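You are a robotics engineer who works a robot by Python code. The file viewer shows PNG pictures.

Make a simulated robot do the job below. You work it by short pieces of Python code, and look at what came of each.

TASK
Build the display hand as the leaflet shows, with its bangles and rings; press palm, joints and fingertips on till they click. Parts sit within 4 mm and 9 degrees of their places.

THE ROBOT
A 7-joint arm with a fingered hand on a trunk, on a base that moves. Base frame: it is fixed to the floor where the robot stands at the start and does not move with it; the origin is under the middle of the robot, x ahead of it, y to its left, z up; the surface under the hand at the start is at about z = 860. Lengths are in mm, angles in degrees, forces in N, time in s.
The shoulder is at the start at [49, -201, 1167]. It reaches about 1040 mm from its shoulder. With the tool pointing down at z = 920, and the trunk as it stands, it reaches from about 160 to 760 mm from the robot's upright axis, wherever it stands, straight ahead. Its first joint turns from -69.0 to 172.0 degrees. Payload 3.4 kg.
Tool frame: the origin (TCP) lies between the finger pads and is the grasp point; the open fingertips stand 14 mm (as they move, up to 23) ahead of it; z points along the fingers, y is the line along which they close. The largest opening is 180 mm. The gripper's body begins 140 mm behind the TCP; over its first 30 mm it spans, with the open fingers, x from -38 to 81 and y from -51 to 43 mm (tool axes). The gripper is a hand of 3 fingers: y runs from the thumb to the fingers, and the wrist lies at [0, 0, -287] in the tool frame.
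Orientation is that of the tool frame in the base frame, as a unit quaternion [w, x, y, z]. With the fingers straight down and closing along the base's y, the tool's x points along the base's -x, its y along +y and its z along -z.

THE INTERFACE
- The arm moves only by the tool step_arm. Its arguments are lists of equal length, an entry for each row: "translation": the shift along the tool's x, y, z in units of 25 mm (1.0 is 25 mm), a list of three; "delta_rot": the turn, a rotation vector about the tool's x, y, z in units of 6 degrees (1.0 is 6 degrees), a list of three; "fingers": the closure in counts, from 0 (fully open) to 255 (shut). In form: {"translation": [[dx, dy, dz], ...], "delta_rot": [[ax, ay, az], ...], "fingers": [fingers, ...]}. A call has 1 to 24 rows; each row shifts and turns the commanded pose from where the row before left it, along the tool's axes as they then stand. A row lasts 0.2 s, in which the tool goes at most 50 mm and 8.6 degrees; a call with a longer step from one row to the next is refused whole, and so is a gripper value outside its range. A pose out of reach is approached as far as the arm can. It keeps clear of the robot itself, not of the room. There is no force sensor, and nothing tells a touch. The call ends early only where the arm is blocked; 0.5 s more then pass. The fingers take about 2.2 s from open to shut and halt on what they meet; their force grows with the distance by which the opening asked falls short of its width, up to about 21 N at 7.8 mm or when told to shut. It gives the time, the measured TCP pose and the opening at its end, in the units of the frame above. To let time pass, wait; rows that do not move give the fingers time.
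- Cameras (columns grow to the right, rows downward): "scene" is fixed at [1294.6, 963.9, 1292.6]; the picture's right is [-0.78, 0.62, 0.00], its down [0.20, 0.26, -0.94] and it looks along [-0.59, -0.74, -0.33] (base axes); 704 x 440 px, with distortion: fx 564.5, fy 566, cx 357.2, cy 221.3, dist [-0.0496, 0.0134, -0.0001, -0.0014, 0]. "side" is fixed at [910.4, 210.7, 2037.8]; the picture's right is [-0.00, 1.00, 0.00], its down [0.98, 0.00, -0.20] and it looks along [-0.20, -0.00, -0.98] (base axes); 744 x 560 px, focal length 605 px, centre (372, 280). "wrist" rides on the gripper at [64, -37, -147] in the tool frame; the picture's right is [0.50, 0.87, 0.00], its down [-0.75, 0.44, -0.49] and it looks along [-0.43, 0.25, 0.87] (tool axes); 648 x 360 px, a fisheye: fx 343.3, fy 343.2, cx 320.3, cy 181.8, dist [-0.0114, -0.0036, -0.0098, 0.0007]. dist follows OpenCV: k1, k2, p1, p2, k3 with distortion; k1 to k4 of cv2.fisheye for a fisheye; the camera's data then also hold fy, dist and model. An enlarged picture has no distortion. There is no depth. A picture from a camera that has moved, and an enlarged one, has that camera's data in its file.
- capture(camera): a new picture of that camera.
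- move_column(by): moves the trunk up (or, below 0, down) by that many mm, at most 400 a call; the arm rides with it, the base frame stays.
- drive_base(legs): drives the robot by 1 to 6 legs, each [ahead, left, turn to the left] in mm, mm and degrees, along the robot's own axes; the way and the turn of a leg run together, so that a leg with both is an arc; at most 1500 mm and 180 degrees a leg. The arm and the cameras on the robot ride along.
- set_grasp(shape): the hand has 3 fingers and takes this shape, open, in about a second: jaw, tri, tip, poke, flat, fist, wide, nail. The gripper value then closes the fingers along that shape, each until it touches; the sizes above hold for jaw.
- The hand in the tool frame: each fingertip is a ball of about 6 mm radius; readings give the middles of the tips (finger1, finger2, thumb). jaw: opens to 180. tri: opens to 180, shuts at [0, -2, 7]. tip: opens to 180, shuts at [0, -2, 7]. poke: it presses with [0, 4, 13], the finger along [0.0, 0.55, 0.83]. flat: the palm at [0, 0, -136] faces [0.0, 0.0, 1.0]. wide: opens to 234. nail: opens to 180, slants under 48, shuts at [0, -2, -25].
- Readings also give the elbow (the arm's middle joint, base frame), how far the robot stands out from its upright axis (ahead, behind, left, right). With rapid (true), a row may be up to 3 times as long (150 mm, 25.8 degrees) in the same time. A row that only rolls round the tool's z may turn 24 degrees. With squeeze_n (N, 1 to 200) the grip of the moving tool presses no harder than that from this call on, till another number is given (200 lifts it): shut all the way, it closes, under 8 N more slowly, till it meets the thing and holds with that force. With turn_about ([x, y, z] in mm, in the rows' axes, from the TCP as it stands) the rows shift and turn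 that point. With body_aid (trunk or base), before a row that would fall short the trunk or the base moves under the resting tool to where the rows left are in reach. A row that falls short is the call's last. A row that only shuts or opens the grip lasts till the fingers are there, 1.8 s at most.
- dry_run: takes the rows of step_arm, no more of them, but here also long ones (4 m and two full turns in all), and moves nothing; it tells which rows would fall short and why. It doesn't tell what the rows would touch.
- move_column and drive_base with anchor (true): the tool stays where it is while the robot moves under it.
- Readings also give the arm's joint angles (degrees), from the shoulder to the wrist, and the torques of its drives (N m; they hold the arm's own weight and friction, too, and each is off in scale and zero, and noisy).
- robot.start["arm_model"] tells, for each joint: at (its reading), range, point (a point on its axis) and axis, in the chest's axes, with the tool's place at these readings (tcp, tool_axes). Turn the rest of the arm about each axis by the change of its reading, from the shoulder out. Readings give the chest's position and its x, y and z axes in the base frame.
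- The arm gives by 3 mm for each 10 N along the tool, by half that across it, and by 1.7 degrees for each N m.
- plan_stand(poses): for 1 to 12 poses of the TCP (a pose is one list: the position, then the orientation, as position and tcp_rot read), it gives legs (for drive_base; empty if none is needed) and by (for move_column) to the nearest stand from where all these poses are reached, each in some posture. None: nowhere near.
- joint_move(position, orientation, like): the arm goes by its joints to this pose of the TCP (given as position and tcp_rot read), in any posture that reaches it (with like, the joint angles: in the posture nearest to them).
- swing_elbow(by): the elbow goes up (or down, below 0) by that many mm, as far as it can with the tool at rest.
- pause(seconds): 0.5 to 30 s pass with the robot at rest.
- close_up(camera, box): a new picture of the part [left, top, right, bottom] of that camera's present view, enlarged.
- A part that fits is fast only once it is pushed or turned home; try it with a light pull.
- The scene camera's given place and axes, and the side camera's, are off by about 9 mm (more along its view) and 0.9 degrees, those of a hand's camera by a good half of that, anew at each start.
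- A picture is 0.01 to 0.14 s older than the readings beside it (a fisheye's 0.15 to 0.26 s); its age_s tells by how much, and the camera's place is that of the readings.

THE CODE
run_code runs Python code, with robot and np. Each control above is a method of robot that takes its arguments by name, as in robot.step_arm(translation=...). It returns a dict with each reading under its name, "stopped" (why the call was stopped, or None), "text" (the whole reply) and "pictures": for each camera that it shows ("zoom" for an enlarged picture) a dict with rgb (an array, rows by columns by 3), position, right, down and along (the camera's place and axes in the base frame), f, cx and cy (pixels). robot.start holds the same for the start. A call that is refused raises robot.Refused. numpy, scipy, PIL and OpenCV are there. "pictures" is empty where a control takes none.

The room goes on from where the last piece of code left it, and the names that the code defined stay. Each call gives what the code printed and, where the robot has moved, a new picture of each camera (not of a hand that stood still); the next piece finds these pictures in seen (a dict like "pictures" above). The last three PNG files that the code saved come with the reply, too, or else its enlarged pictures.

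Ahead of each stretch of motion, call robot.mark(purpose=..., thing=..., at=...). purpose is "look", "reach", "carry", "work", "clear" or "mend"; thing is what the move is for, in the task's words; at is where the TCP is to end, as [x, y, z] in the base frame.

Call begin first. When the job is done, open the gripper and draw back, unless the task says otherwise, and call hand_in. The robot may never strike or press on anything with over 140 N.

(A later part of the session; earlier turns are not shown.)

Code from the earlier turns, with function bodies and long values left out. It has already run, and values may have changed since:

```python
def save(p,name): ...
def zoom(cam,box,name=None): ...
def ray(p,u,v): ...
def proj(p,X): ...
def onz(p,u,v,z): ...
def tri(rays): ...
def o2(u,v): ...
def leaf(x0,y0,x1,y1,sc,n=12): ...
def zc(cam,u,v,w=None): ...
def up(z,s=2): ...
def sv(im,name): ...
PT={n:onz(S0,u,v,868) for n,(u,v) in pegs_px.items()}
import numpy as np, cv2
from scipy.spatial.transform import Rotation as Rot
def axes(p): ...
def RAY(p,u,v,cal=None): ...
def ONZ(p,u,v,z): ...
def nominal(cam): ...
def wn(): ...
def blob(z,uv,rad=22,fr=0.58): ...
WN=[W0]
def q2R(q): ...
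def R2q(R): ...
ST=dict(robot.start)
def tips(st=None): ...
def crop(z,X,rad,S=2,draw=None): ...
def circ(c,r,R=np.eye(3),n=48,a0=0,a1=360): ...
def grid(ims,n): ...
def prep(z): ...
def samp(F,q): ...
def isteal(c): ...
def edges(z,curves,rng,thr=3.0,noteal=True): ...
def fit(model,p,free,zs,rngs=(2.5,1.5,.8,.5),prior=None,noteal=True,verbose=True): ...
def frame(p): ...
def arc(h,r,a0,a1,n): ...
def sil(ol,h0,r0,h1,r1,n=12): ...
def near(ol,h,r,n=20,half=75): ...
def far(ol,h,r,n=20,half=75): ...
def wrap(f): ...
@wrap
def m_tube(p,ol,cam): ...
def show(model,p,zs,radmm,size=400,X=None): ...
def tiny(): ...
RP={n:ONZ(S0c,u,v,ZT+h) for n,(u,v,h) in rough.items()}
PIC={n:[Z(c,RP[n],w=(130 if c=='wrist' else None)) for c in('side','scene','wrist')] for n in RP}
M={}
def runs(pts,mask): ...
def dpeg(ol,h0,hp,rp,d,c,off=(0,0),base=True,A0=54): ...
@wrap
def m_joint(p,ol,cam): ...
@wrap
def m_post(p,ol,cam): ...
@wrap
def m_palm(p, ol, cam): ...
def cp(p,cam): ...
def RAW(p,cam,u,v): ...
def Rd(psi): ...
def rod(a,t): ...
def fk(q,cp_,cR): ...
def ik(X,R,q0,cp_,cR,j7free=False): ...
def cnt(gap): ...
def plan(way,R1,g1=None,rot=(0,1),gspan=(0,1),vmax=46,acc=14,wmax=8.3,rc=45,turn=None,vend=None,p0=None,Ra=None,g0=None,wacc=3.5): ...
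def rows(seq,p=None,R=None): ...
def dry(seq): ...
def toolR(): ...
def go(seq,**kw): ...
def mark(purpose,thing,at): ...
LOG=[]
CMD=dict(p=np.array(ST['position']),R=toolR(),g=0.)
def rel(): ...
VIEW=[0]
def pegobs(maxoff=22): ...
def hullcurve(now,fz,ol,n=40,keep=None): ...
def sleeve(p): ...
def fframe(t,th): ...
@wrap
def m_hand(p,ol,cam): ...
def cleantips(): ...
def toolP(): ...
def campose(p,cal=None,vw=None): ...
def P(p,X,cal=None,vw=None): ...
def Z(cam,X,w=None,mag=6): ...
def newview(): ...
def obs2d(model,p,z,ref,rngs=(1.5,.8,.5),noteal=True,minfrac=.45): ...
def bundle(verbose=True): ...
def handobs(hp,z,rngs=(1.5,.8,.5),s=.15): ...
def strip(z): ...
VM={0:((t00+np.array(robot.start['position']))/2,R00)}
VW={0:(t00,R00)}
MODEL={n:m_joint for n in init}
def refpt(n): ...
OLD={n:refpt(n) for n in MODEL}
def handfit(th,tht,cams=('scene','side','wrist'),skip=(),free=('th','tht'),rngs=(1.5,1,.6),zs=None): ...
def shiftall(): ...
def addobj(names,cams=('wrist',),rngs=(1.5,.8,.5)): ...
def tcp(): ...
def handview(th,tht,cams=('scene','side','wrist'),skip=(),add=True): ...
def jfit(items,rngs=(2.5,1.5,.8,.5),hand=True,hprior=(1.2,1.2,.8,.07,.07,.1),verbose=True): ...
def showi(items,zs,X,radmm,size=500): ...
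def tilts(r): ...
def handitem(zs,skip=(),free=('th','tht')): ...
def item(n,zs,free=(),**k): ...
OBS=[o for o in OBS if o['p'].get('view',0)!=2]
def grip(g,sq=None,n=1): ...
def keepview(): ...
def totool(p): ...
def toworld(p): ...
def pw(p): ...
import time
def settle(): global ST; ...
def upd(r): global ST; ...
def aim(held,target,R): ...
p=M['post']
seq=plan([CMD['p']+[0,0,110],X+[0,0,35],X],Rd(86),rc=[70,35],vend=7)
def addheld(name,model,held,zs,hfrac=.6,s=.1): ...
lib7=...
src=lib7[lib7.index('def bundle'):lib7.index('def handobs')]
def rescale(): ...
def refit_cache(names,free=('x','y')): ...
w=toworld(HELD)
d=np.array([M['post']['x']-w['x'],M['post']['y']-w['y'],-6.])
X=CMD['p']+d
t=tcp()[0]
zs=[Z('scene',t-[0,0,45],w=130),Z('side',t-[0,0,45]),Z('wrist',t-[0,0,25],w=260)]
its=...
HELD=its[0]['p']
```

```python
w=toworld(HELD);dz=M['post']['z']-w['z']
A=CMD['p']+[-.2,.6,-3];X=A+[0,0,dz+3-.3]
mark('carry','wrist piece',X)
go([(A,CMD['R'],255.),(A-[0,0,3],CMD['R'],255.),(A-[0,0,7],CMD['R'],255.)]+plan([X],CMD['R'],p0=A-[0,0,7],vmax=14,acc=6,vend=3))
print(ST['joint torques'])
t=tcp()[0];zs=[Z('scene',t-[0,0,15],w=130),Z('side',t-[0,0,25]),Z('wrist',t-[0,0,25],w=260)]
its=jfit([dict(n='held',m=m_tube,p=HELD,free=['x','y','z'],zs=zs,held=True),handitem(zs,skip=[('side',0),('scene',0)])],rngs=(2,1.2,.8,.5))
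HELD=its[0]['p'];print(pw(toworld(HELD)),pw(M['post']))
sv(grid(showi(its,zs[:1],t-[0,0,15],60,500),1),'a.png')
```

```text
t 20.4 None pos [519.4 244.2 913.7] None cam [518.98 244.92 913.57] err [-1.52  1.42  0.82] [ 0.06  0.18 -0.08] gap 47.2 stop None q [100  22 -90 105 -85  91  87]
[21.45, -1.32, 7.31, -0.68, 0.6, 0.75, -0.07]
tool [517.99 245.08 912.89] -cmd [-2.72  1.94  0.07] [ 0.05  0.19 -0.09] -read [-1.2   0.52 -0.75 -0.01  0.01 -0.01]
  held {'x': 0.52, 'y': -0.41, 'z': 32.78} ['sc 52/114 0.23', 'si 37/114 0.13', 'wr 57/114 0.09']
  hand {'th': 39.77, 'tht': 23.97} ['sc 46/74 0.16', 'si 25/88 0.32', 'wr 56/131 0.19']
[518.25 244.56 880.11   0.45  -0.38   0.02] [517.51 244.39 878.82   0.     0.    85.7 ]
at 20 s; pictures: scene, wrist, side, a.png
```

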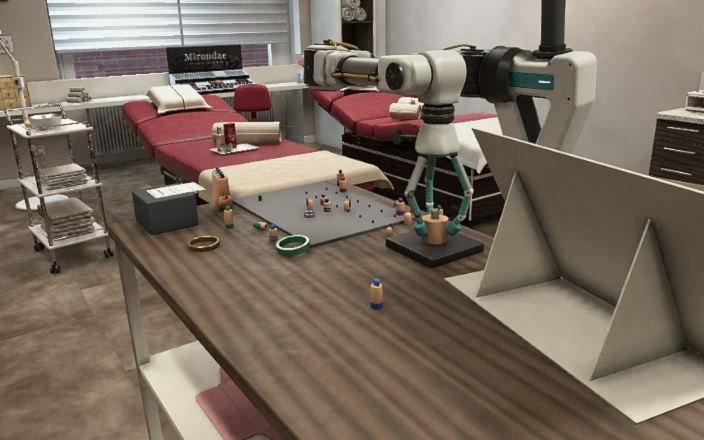

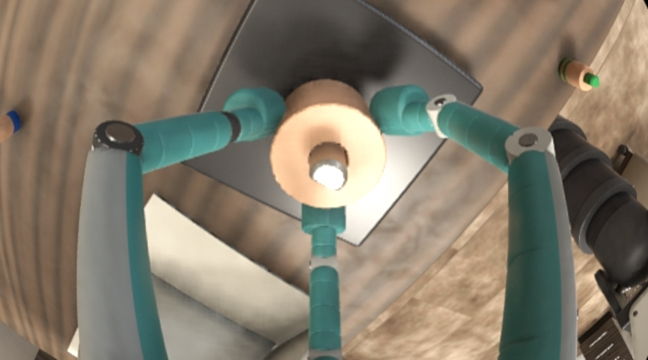

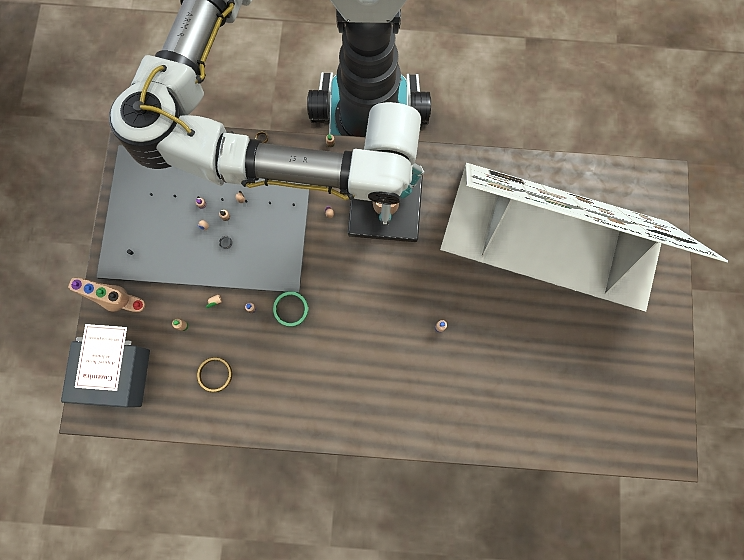

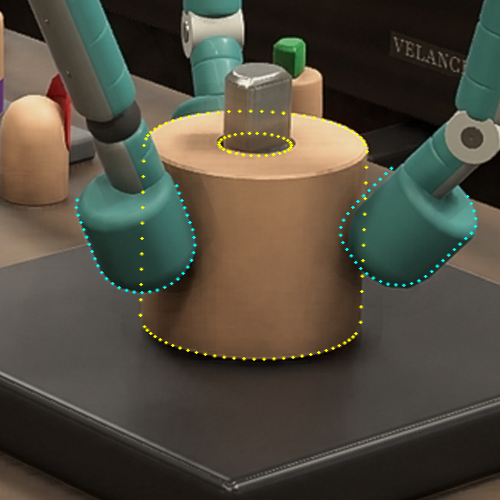

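```python
ZT=859.7;ZM=867.65
def lshift(x,y):
    # shift from the first calibration to the present one near (x,y)
    ns=['Pblack','Pred','Ppurple','Pgreen','Pblue','Mpurple','Mblack','Mblue','Mgreen','post','palm']
    A=np.array([[OLD[n][0],OLD[n][1],1] for n in ns]);B=np.array([PT[n]-OLD[n] for n in ns]);return np.array([x,y,1])@np.linalg.lstsq(A,B,rcond=None)[0]
for n in('bgreen','bgold','Rsilver','Rgold'):
    d=lshift(M[n]['x'],M[n]['y']);M[n].update(x=M[n]['x']+d[0],y=M[n]['y']+d[1],z=M[n]['z']+d[2]);MODEL[n]=m_tube
for n in('Tblue','Tblack','Tred','Tpurple','Tgreen'): RP[n]=RP[n]+lshift(*RP[n][:2])
NS=['Pblack','Pred','Ppurple','Pgreen','Pblue','Mpurple','Mblack','Mblue','Mgreen','post','palm','cyl']
def shiftall():
    for n in NS:
        d=PT[n]-refpt(n);M[n].update(x=M[n]['x']+d[0],y=M[n]['y']+d[1],z=M[n]['z']+d[2])
NS.remove('cyl')
M['bgreen']=fit(m_tube,M['bgreen'],['x','y','z','r','ri','h','tx','ty'],PIC['bgreen'],rngs=(1,.6,.5))
c,Rb=frame(M['bgreen']);Rt=Rb@Rd(86);X=c+Rb@[0,0,11.5+7.3];print(X)
BIAS=np.array([-2.0,1.0,0.])   # seen minus commanded
CMD['p']=CMD['p']+BIAS;BIAS=np.zeros(3)
mark('clear','wrist piece',CMD['p']+[0,0,70])
grip(cnt(80),200)
seq=plan([CMD['p']+[0,0,95],X+Rb@[0,0,70],X+[0,0,1]],Rt,cnt(85),rot=(.2,.8),rc=[45,50],vend=5);print(len(seq))
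mark('reach','green bangle',X);go(seq)
t=tcp()[0];zs=[Z('scene',t-[0,0,10],w=130),Z('side',t-[0,0,10]),Z('wrist',t-[0,0,12],w=320)]
its=jfit([item('bgreen',zs),handitem(zs,skip=[('side',0)])],rngs=(3,2,1.2,.8,.5))
print(pw(totool(M['bgreen'])),ST['fingertips'])
sv(grid(showi(its,zs,t-[0,0,10],70,560),3),'a.png')
```

```text
{'x': 731.6, 'y': 60.97, 'z': 863.28, 'r': 33.5, 'ri': 27.89, 'h': 14.18, 'tx': 0.27, 'ty': 6.69} ['side 79/114 med0.17', 'scene 78/114 med0.15', 'wrist 84/114 med0.12']
[733.79  60.88 881.95]
t 21.8 None pos [519.4 243.9 912.7] None cam [519.85 243.02 913.75] err [ 0.91 -0.68  0.41] [ 0.02  0.04 -0.09] gap 79.1 stop None q [100  22 -90 105 -86  91  87]
  tips [[37.9, 22.4, 6.5], [-38.6, 22.9, 6.9], [0.4, -46.0, 7.2]]
16
t 25.6 None pos [735.1  60.3 884.1] None cam [733.71  61.14 885.53] err [ 0.62 -0.16  1.86] [ 0.29 -0.13 -0.01] gap 83.2 stop None q [ 96  31 -91  65 -85  95  38]
tool [734.53  58.97 883.39] -cmd [ 0.75 -1.91  0.44] [ 0.28 -0.15 -0.01] -read [ 0.13 -1.75 -1.43 -0.02 -0.01  0.  ]
  bgreen {} ['sc 66/114 0.15', 'si 24/114 0.36', 'wr 61/114 0.24']
  hand {'th': 34.26, 'tht': 15.91} ['sc 49/110 0.22', 'si 35/90 0.25', 'wr 41/131 0.28']
[-1.75  0.75 20.33  0.    0.    0.  ] [[42.0, 22.9, 6.9], [-40.8, 24.1, 6.3], [-0.2, -48.0, 8.6]]
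at 26 s; pictures: scene, wrist, side, a.png
```

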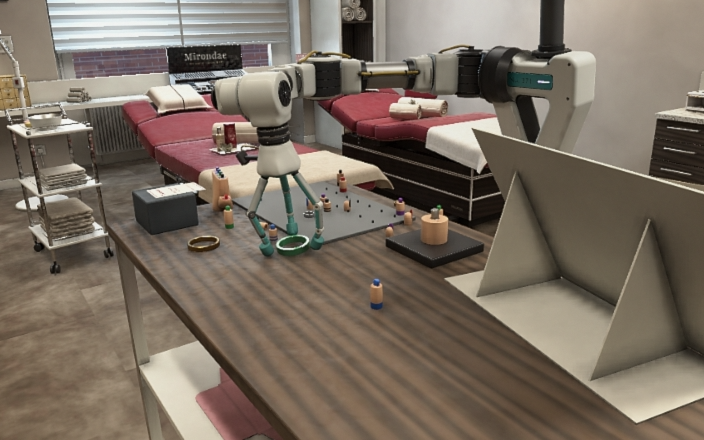

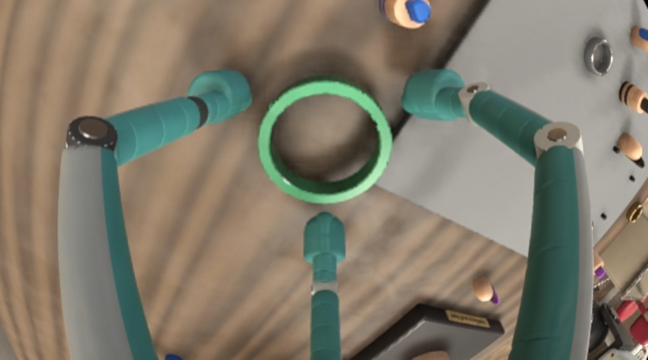

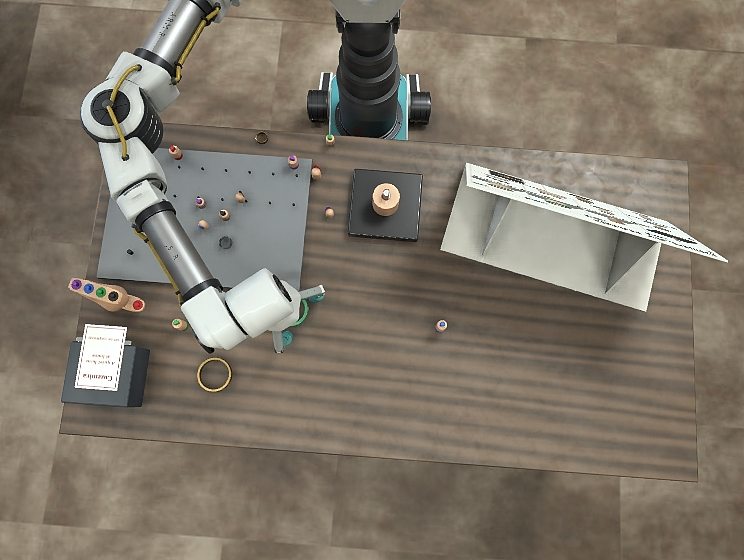

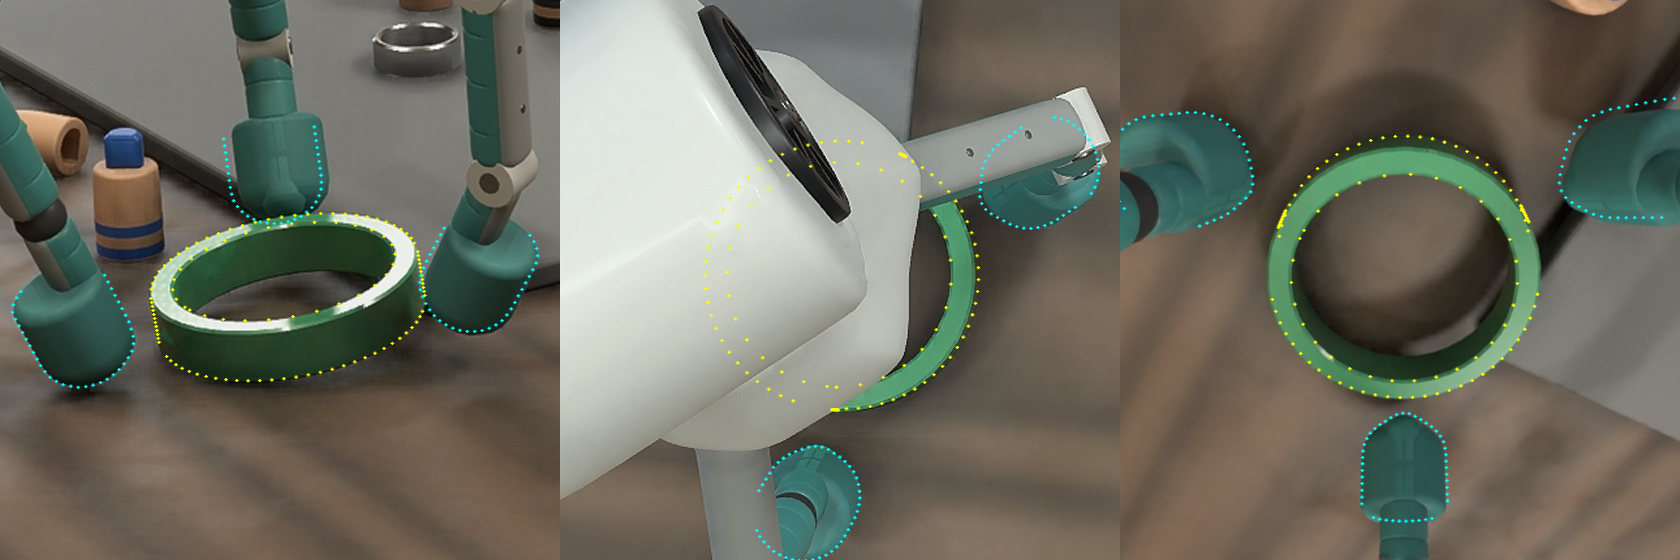

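```python
hi=handitem(zs,skip=[('side',0)]);hi['w']=.3
its=jfit([item('bgreen',zs,free=('x','y','z','r','ri','h','tx','ty'),mask=lambda z,X:(X[:,1]>85) if z['cam']=='side' else np.ones(len(X),bool)),hi],rngs=(1.5,1,.7,.5))
M['bgreen']=its[0]['p'];print(pw(totool(M['bgreen'])))
sv(grid(showi(its,[zs[0],zs[2]],t-[0,0,10],65,800),2),'a.png')
```

```text
tool [734.53  57.5  883.63] -cmd [ 0.74 -3.38  0.68] [ 0.28 -0.13 -0.01] -read [ 0.12 -3.22 -1.18 -0.01 -0.    0.  ]
  bgreen {'x': 731.39, 'y': 60.29, 'z': 862.52, 'r': 33.39, 'ri': 28.25, 'h': 14.64, 'tx': 0.38, 'ty': 6.92} ['sc 88/114 0.06', 'si 19/114 0.09', 'wr 80/114 0.09']
  hand {'th': 29.32, 'tht': 16.45} ['sc 24/110 0.43', 'si 11/89 0.32', 'wr 47/130 0.27']
[-2.52  0.89 21.35  0.    0.    0.  ]
at 26 s; pictures: a.png
```

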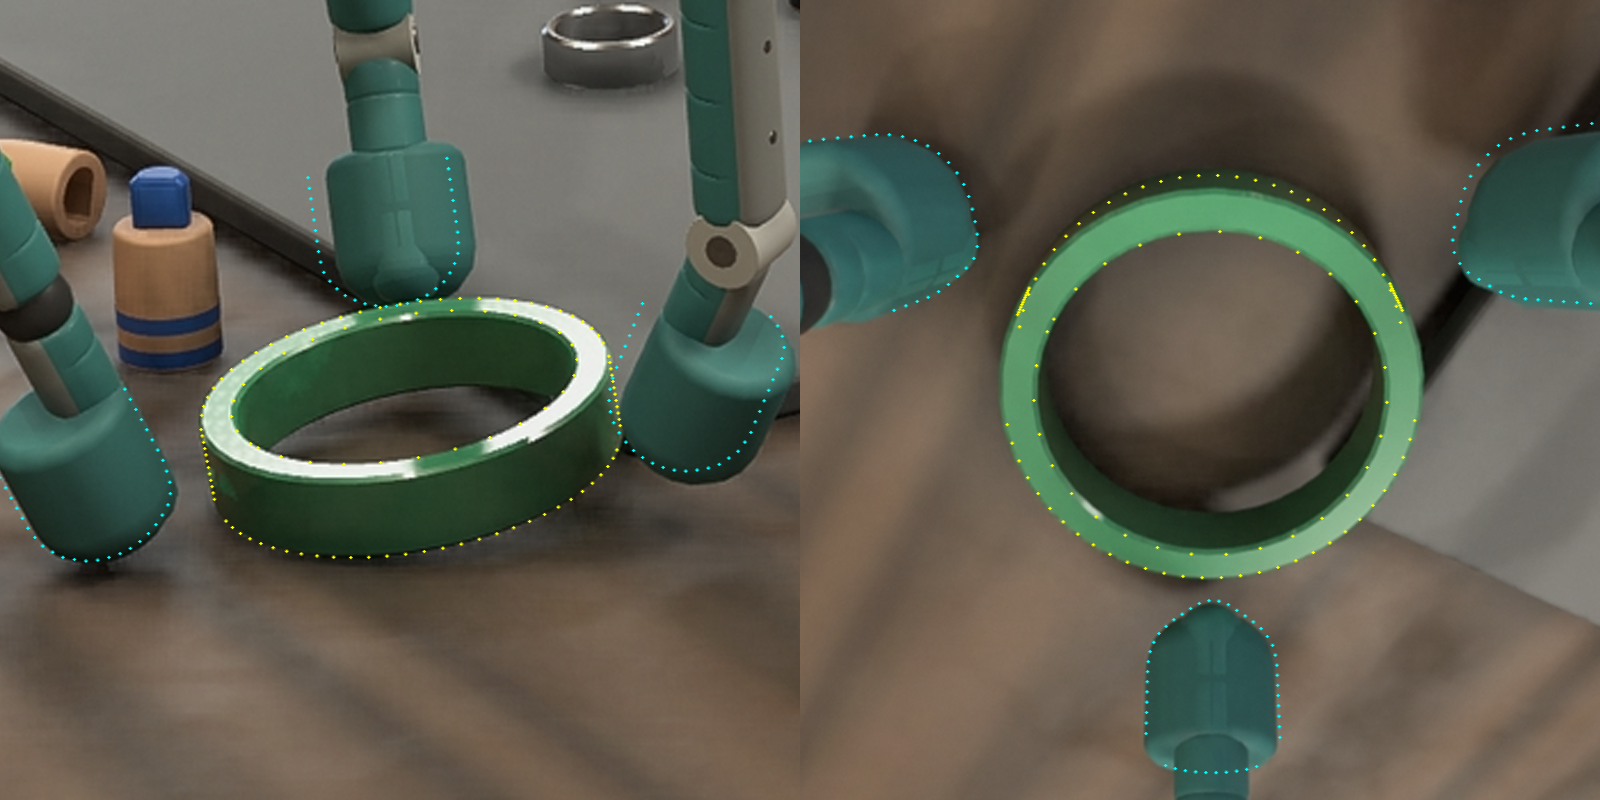

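```python
v=VIEW[0];print('read',VM[v][0])
zw=[Z('wrist',PT['Mblue'],w=150),Z('wrist',frame(M['Rsilver'])[0],w=150)]
VW[v]=(VM[v][0].copy(),VM[v][1].copy())
its2=jfit([item('bgreen',[zs[2]]),item('Mblue',zw[:1]),item('Rsilver',zw[1:],w=.3)],rngs=(3,2,1,.7,.5))
hi=handitem(zs,skip=[('side',0)]);t,R=tcp()
for z in zs:
    hpw=dict(hi['p'],x=t[0],y=t[1],z=t[2],R0=R,th=31,tht=17.5)
    for k,tp in enumerate(hpw['tips']):
        b=obs2d(m_hand,dict(hpw,skip=[(z['cam'],j) for j in range(3) if j!=k]),z,t+R@tp,(4,2.5,1.5,.8,.5),noteal=False,minfrac=.3)
        print(z['cam'],k,None if b is None else np.round(b[2],2))
print(campose(zs[2])[0],zs[2]['position'],WN[0]['position'],np.degrees(Rot.from_matrix(zs[2]['Rn']@axes(WN[0]).T).as_rotvec()))
sv(grid(showi(its2,[zs[2]],t-[0,0,10],45,700)+showi(its2,zw[:1],PT['Mblue'],25,700),2),'a.png')
```

```text
read [734.4   60.72 884.81]
tool [734.36  59.13 882.95] -cmd [ 0.58 -1.75 -0.01] [ 0.27 -0.13 -0.08] -read [-0.04 -1.59 -1.87 -0.02  0.   -0.07]
  bgreen {} ['wr 32/114 0.36']
  Mblue {} ['wr 120/139 0.06']
  Rsilver {} ['wr 45/114 0.38']
scene 0 [-1.78  0.52]
scene 1 [-0.64 -0.91]
scene 2 [0.04 0.75]
side 0 None
side 1 [-0.8  -0.08]
side 2 [ 0.13 -0.05]
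wrist 0 [-0.79 -1.29]
wrist 1 [ 0.37 -0.55]
wrist 2 [ 0.22 -0.38]
[ 784.48   -3.14 1026.83] [ 782.7   -6.7 1027.2] [ 782.7   -6.7 1027.2] [0. 0. 0.]
at 26 s; pictures: a.png
```

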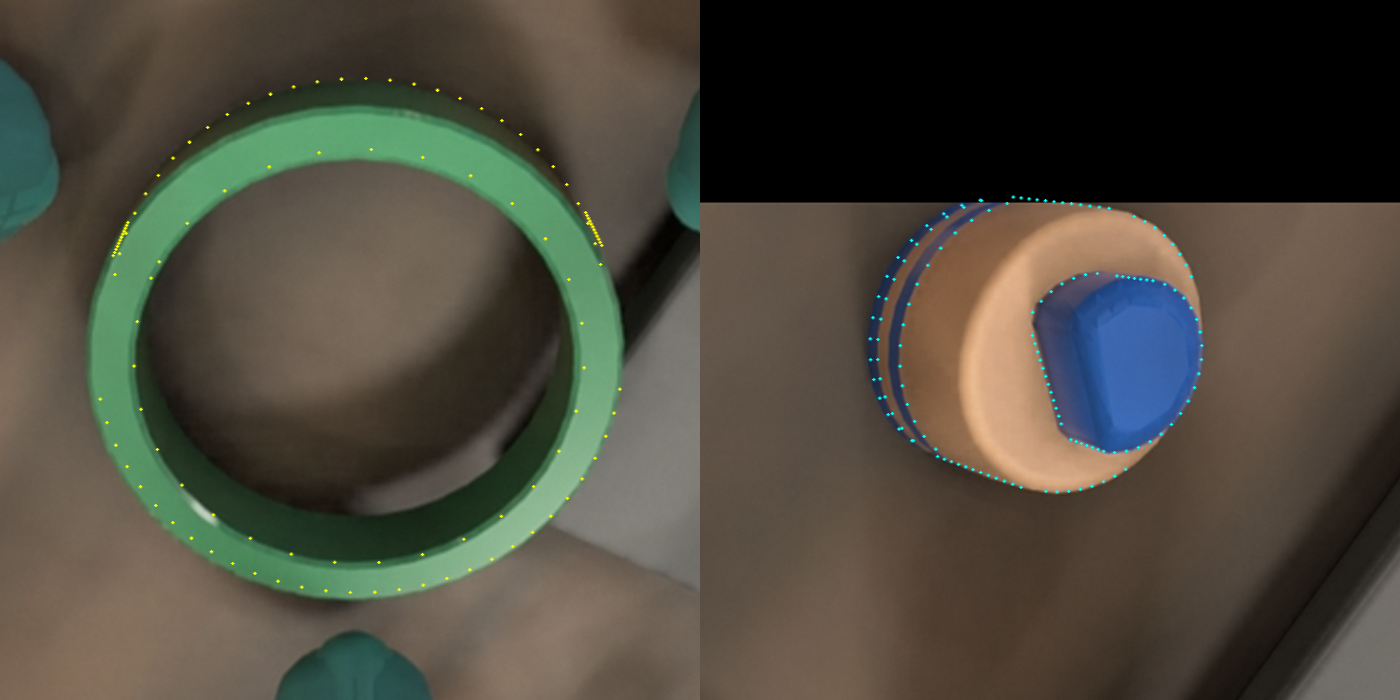

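```python
M['bgreen'].update(x=731.3,y=61.0,z=862.8)
X=CMD['p']+[-.7,1.3,-.7]
mark('reach','green bangle',X)
go([(X,CMD['R'],cnt(76)),(X,CMD['R'],cnt(70)),(X,CMD['R'],255.)],squeeze_n=9);print(ST['fingertips'])
HELD=totool(M['bgreen']);HELD.update(x=0,y=0)
t=tcp()[0];zs=[Z('scene',t-[0,0,10],w=130),Z('side',t-[0,0,10]),Z('wrist',t-[0,0,12],w=280)]
its=jfit([dict(n='held',m=m_tube,p=HELD,free=['x','y','z','tx','ty'],zs=[zs[0],zs[2]],held=True),item('Mblue',[zw0:=Z('wrist',PT['Mblue'],w=150)])],rngs=(3,2,1.2,.8,.5))
HELD=its[0]['p'];print(pw(toworld(HELD)))
sv(grid(showi(its,[zs[0],zs[2]],t-[0,0,10],60,600),2),'a.png')
```

```text
t 26.9 None pos [733.7  61.4 883.2] None cam [734.48  60.42 883.58] err [ 1.   -1.27  1.14] [ 0.34 -0.02  0.04] gap 63.6 stop None q [ 96  31 -91  65 -85  95  38]
[[32.3, 19.4, 7.4], [-32.0, 19.3, 6.4], [0.8, -36.6, 7.3]]
tool [733.47  60.74 882.5 ] -cmd [ 0.39 -1.43  0.25] [ 0.32 -0.04 -0.06] -read [-0.61 -0.17 -0.89 -0.02 -0.01 -0.1 ]
  held {'x': -0.5, 'y': -0.1, 'z': 19.03, 'tx': 0.24, 'ty': -0.3} ['sc 70/114 0.05', 'wr 40/114 0.10']
  Mblue {} ['wr 112/139 0.07']
[731.41  61.43 863.59   0.61   6.61  -0.11]
at 27 s; pictures: scene, wrist, side, a.png
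```

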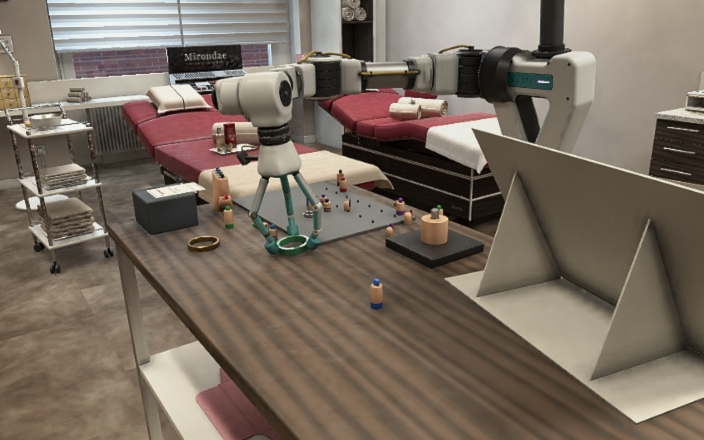

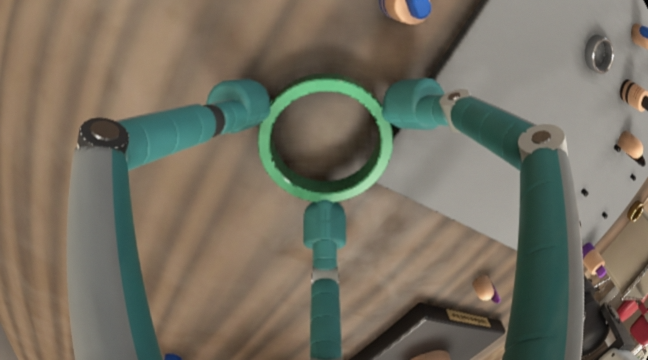

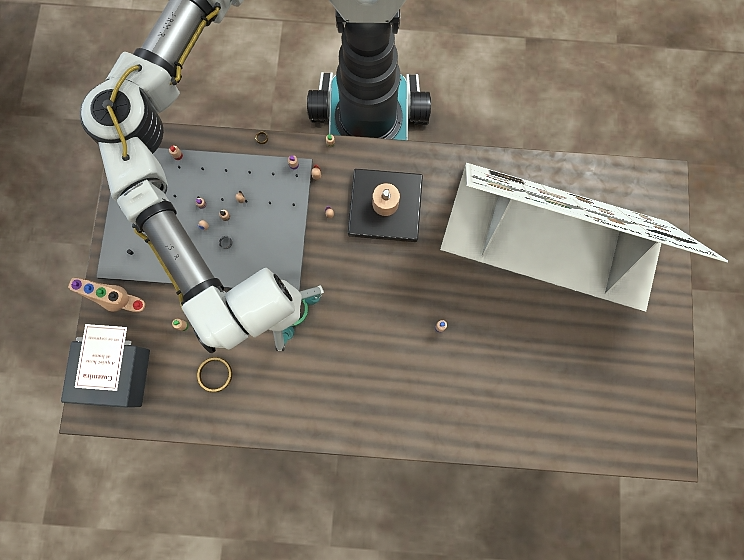

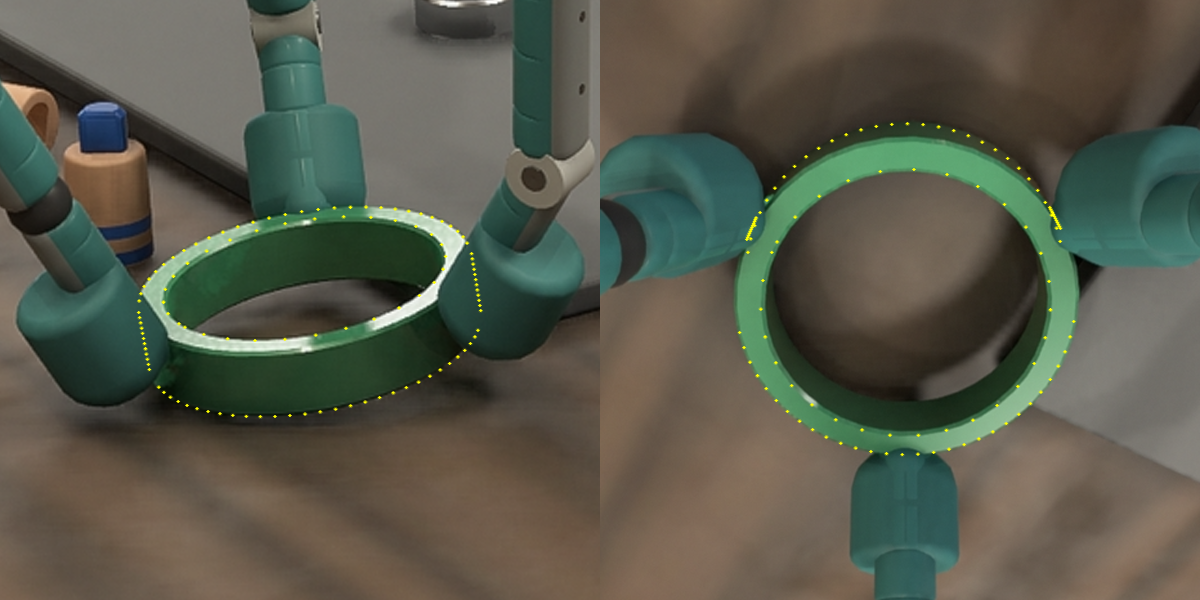

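```python
p=M['post'];c=np.array([p['x'],p['y'],p['z']])
zz=[Z('scene',c+[0,0,30]),Z('side',c+[0,0,30])]
@wrap
def m_cyl(p,ol,cam):
    return [far(ol,p['h']-.4,p['r']-.2,30,85),near(ol,0.3,p['r']-.3,30)]+sil(ol,1,p['r'],p['h']-1,p['r'])
MODEL['cylp']=m_cyl
M['cylp']=fit(m_cyl,dict(x=c[0],y=c[1],z=c[2],h=45,r=26.1),['x','y','z','h','r'],zz,rngs=(1.5,1,.6,.4))
X=aim(HELD,[M['cylp']['x'],M['cylp']['y'],c[2]+45+5],Rd(86))+[.3,-1,0]
seq=plan([CMD['p']+[0,0,105],X+[0,0,50],X],Rd(86),rot=(.1,.7),rc=[70,25],vend=6);print(len(seq),X)
mark('carry','green bangle',X);go(seq)
t=tcp()[0];zs=[Z('scene',t-[0,0,30],w=130),Z('side',t-[0,0,25]),Z('wrist',t-[0,0,25],w=280)]
its=jfit([dict(n='held',m=m_tube,p=HELD,free=['x','y','z','tx','ty'],zs=zs,held=True),item('cylp',[zs[0],zs[2]])],rngs=(3,2,1.2,.8,.5))
HELD=its[0]['p'];print(pw(toworld(HELD)),pw(M['cylp']))
sv(grid(showi(its,zs,t-[0,0,25],55,560),3),'a.png')
```

```text
{'x': 517.95, 'y': 243.99, 'z': 879.34, 'h': 45.73, 'r': 26.22} ['scene 73/84 med0.04', 'side 82/84 med0.06']
15 [518.11 242.5  947.85]
t 30.4 None pos [518.5 242.2 948. ] None cam [518.08 243.13 949.  ] err [0.17 0.17 0.65] [ 0.06  0.22 -0.07] gap 63.6 stop None q [103  22 -88 105 -82  93  87]
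tool [517.1  243.45 947.44] -cmd [-1.01  0.95 -0.4 ] [ 0.06  0.22 -0.07] -read [-1.19  0.78 -1.06 -0.01  0.    0.  ]
  held {'x': -0.25, 'y': -0.22, 'z': 19.28, 'tx': 0.44, 'ty': -0.21} ['sc 56/114 0.08', 'si 46/114 0.18', 'wr 63/114 0.18']
  cylp {} ['sc 59/84 0.13', 'wr 31/84 0.31']
[517.26 243.7  928.17   0.27   0.26  -0.14] [517.95 243.99 879.34   0.     0.     0.  ]
at 30 s; pictures: scene, wrist, side, a.png
```

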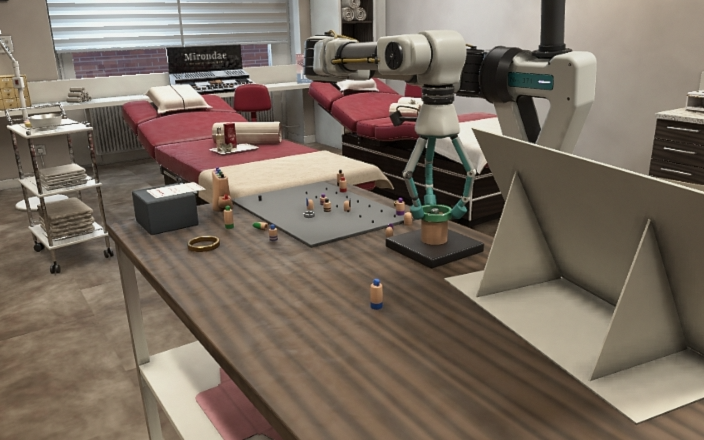

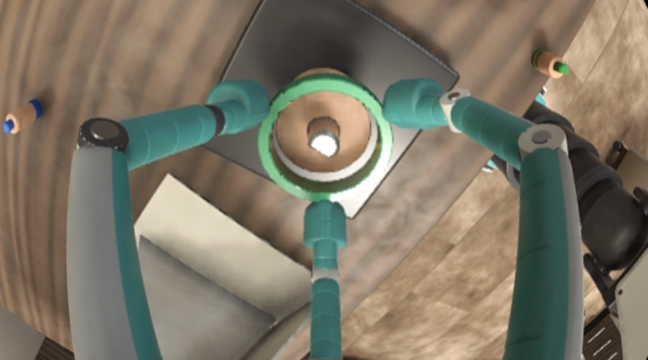

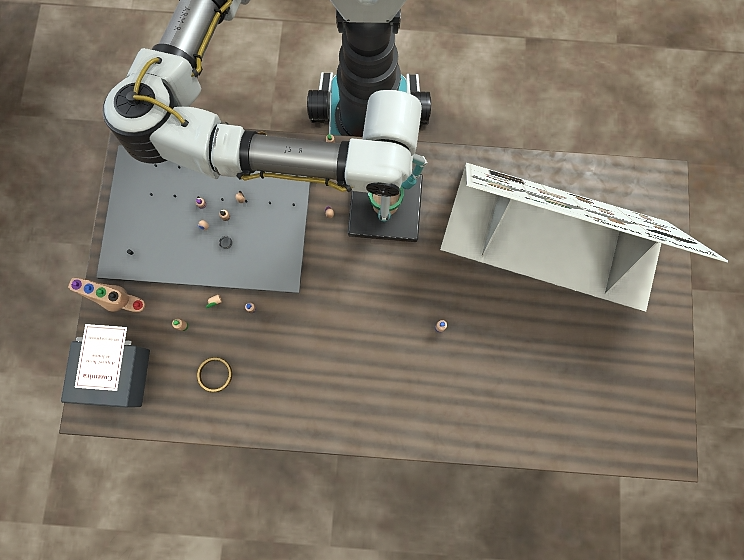

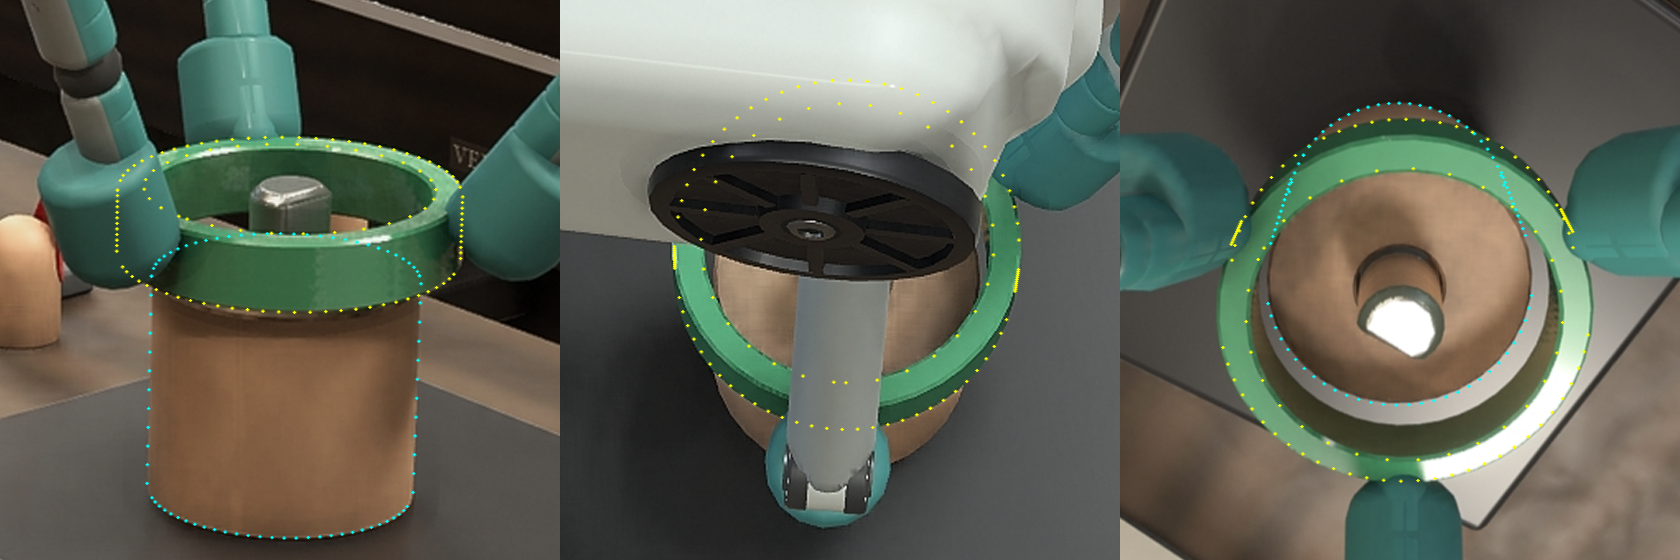

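```python
M['bgold']=fit(m_tube,dict(M['bgold'],z=ZT,h=9.5),['x','y','r','h'],PIC['bgold'],rngs=(1.2,.8,.5))
w=toworld(HELD);A=CMD['p']+[.6,.3,-4];X=A+[0,0,879.3+.6-w['z']+4]
mark('carry','green bangle',X);go(plan([A,X],CMD['R'],vmax=16,acc=5,vend=3,rc=2))
mark('clear','green bangle',CMD['p']+[0,0,80]);grip(cnt(83),200)
p=M['bgold'];X=np.array([p['x'],p['y'],ZT+12.5+7.2]);print(X)
seq=plan([CMD['p']+[0,0,105],X+[0,0,85],X],Rd(86),cnt(80),rc=[45,55],vend=5);print(len(seq))
mark('reach','gold bangle',X);go(seq)
t=tcp()[0];zs=[Z('scene',t-[0,0,10],w=130),Z('side',t-[0,0,10]),Z('wrist',t-[0,0,12],w=320)]
hi=handitem(zs,skip=[('side',0)]);hi['w']=.4
its=jfit([item('bgold',[zs[0],zs[2]]),hi],rngs=(3,2,1.2,.8,.5))
print(pw(totool(M['bgold'])),ST['fingertips'])
sv(grid(showi(its,[zs[0],zs[2]],t-[0,0,10],65,700),2),'a.png')
```

```text
{'x': 860.71, 'y': -81.87, 'r': 32.16, 'h': 8.95} ['side 84/114 med0.16', 'scene 37/114 med0.27', 'wrist 27/114 med0.47']
t 32.3 None pos [518.5 241.4 900.6] None cam [517.97 242.48 901.22] err [-0.48 -0.86  1.33] [ 0.09  0.21 -0.06] gap 63.6 stop None q [ 99  22 -90 105 -87  90  87]
t 33.5 None pos [518.5 241.3 900.9] None cam [518.01 242.38 901.52] err [-0.46 -0.96  1.63] [ 0.08  0.21 -0.07] gap 82.1 stop None q [ 99  22 -90 105 -87  90  87]
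  tips [[40.3, 23.7, 6.1], [-40.3, 23.5, 7.5], [0.2, -46.6, 6.3]]
[860.71 -81.87 879.4 ]
20
t 38.6 None pos [860.2 -84.4 879.6] None cam [860.   -82.61 880.31] err [-0.61 -1.64  0.55] [-0.04  0.27 -0.12] gap 80.5 stop None q [ 96  24 -89  26 -91  91   6]
tool [861.41 -85.44 878.18] -cmd [ 0.7  -3.57 -1.22] [-0.05  0.27 -0.1 ] -read [ 1.31 -1.93 -1.77 -0.01  0.    0.02]
  bgold {} ['sc 35/114 0.28', 'wr 34/114 0.19']
  hand {'th': 31.99, 'tht': 18.91} ['sc 72/110 0.19', 'si 16/88 0.36', 'wr 40/132 0.29']
[-3.53  0.87 18.48  0.    0.    0.  ] [[41.6, 23.5, 7.2], [-39.7, 23.2, 7.0], [0.2, -46.6, 6.3]]
at 39 s; pictures: scene, wrist, side, a.png
```

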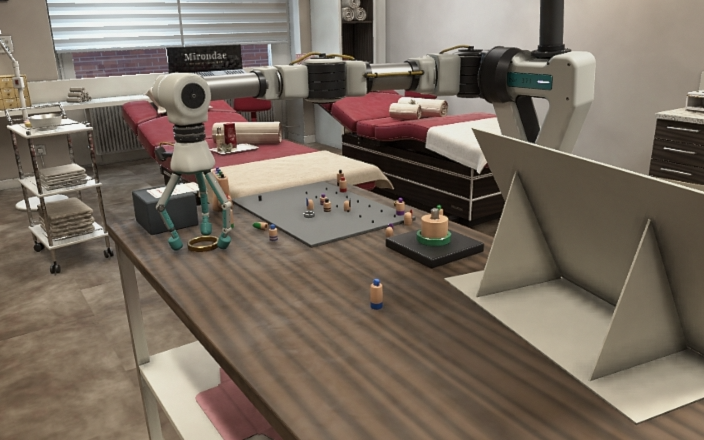

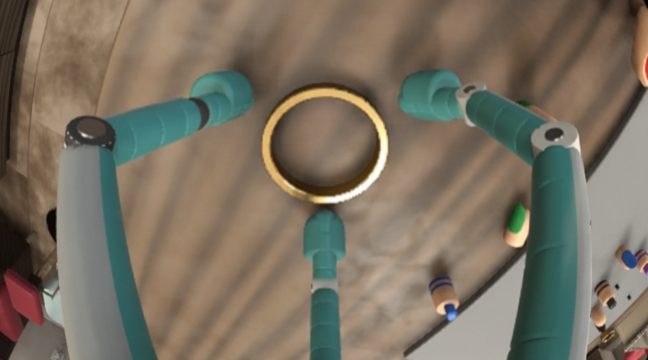

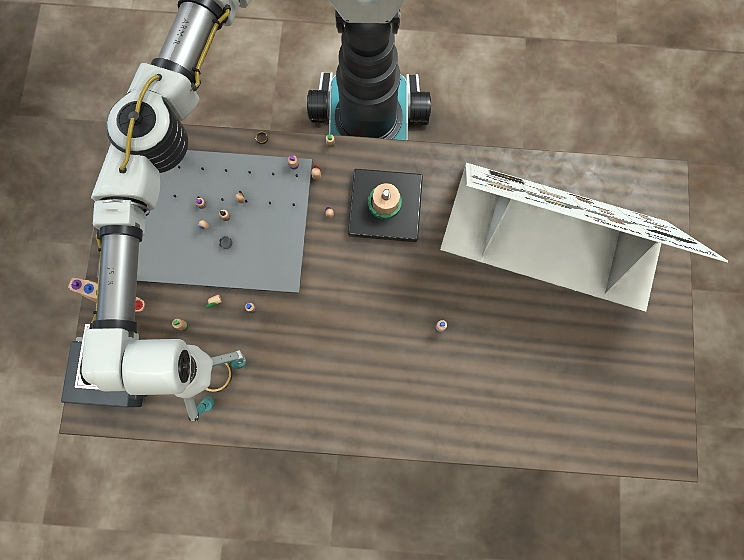

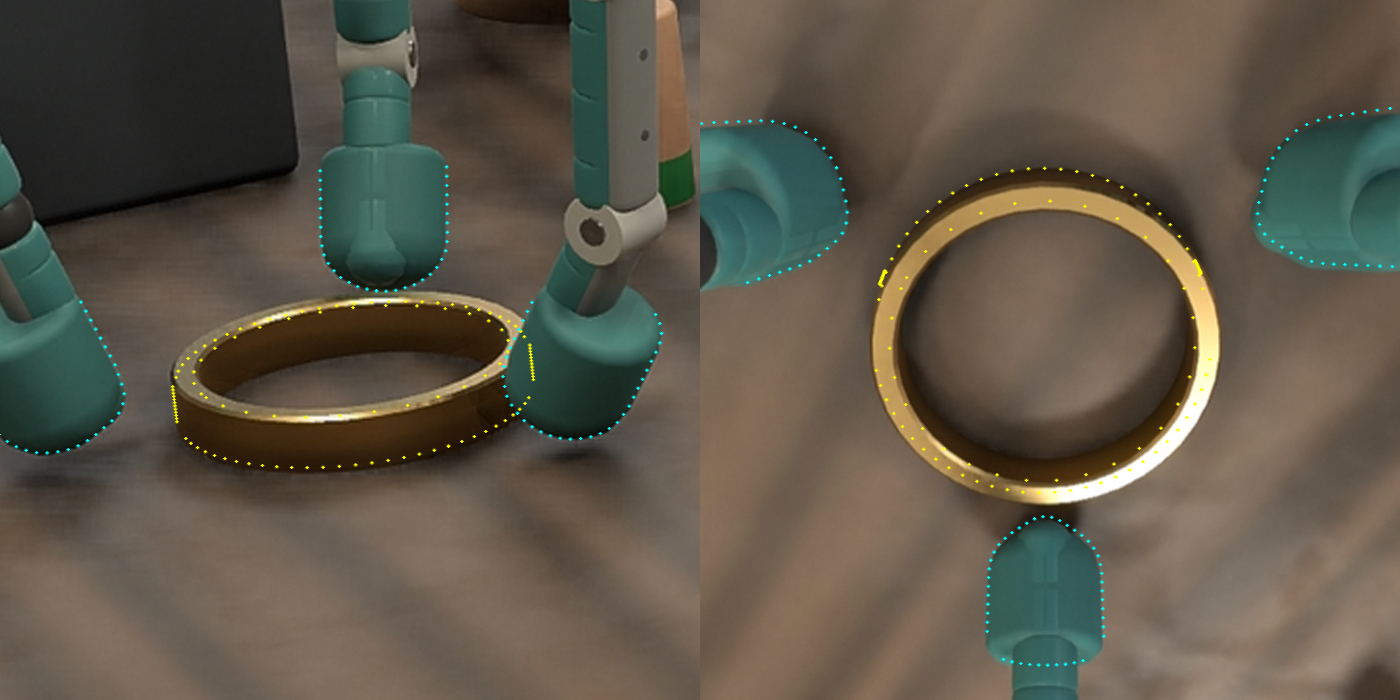

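```python
M['bgold'].update(h=11.2,ri=28.2,r=32.3,e=.6)
its=jfit([item('bgold',[zs[0],zs[2],PIC['bgold'][0],PIC['bgold'][1]],free=('x','y','z','r','ri','h')),hi],rngs=(1.5,1,.7,.5))
M['bgold']=its[0]['p'];print(pw(totool(M['bgold'])))
sv(grid(showi(its,[zs[0],zs[2],PIC['bgold'][1]],t-[0,0,10],45,560),3),'a.png')
```

```text
tool [862.35 -84.46 878.4 ] -cmd [ 1.64 -2.59 -1.  ] [-0.05  0.27 -0.11] -read [ 2.25 -0.95 -1.56 -0.01 -0.    0.01]
  bgold {'x': 860.83, 'y': -80.63, 'z': 859.14, 'r': 32.71, 'ri': 28.23, 'h': 11.64} ['sc 88/114 0.12', 'wr 81/114 0.08', 'si 94/114 0.06', 'sc 108/114 0.11']
  hand {'th': 33.39, 'tht': 16.76} ['sc 43/110 0.37', 'si 32/86 0.31', 'wr 48/130 0.22']
[-3.73  1.71 19.26  0.    0.    0.  ]
at 39 s; pictures: a.png
```

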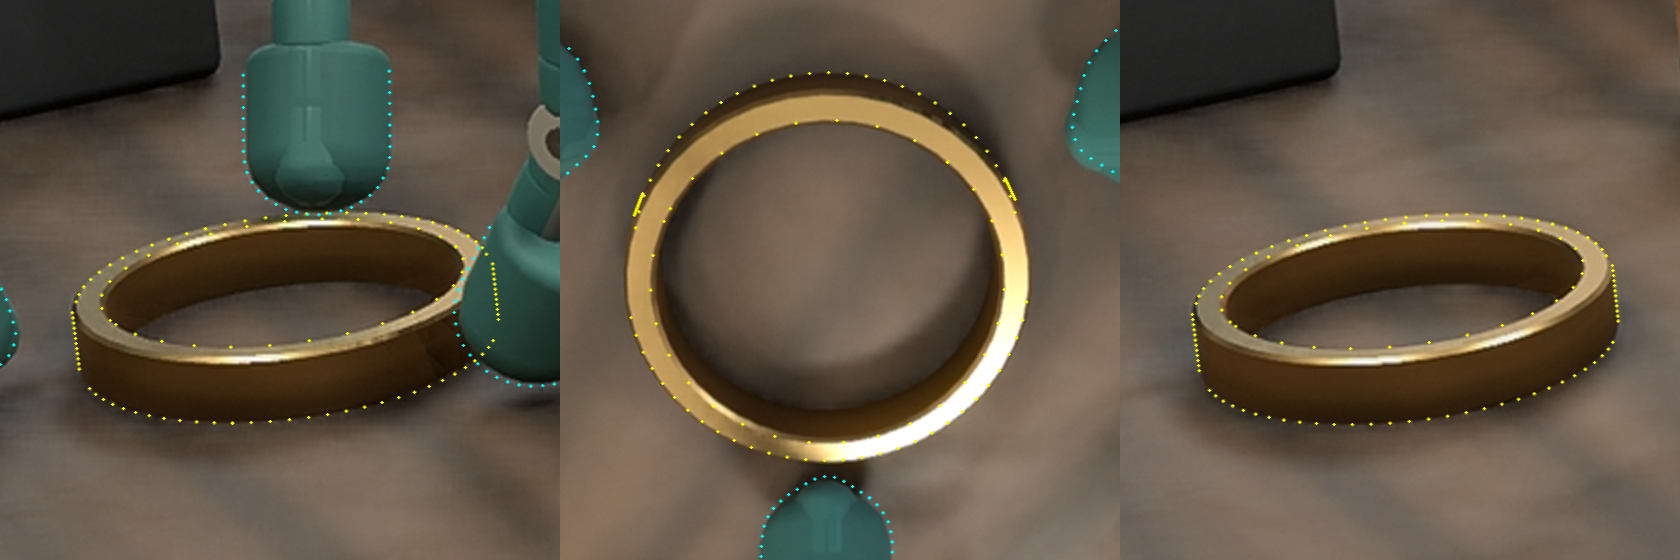

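```python
X=CMD['p']+[-1.0,3.4,-3.3]
mark('reach','gold bangle',X)
go([(CMD['p']+[-.7,2.4,-1.2],CMD['R'],cnt(78)),(X,CMD['R'],cnt(74)),(X,CMD['R'],cnt(70)),(X,CMD['R'],255.)],squeeze_n=9);print(ST['fingertips'],ST['joint torques'])
HELD=totool(M['bgold']);HELD.update(x=0,y=0,z=HELD['z']-1.3)
t=tcp()[0];zs=[Z('scene',t-[0,0,10],w=130),Z('side',t-[0,0,10]),Z('wrist',t-[0,0,12],w=280)]
hi=handitem(zs,skip=[('side',0),('scene',0)]);hi['w']=.3
its=jfit([dict(n='held',m=m_tube,p=HELD,free=['x','y','z','tx','ty'],zs=[zs[0],zs[2]],held=True),item('Mblue',[Z('wrist',PT['Mblue'],w=150)]),hi],rngs=(3,2,1.2,.8,.5))
HELD=its[0]['p'];print(pw(toworld(HELD)))
sv(grid(showi(its,[zs[0],zs[2]],t-[0,0,10],60,700),2),'a.png')
```

```text
t 40.8 None pos [859.4 -80.3 875.2] None cam [858.21 -80.26 876.42] err [-0.9  -1.81 -0.29] [ 0.05  0.28 -0.14] gap 60.5 stop None q [ 96  25 -89  28 -91  90   7]
[[31.4, 17.8, 7.2], [-31.3, 17.4, 7.4], [-0.4, -34.7, 5.5]] [29.27, -1.02, 4.27, 0.2, 0.6, 0.2, -0.02]
tool [859.44 -81.24 875.  ] -cmd [-0.27 -2.77 -1.1 ] [ 0.02  0.24 -0.16] -read [ 0.64 -0.96 -0.81 -0.03 -0.04 -0.02]
  held {'x': -0.05, 'y': -0.38, 'z': 15.75, 'tx': -0.28, 'ty': -0.34} ['sc 59/114 0.10', 'wr 75/114 0.06']
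  Mblue {} ['wr 99/101 0.10']
  hand {'th': 33.29, 'tht': 22.56} ['sc 25/75 0.36', 'si 19/88 0.41', 'wr 18/132 0.34']
[859.75 -81.22 859.25  -0.31  -0.38  -0.02]
at 41 s; pictures: scene, wrist, side, a.png
```

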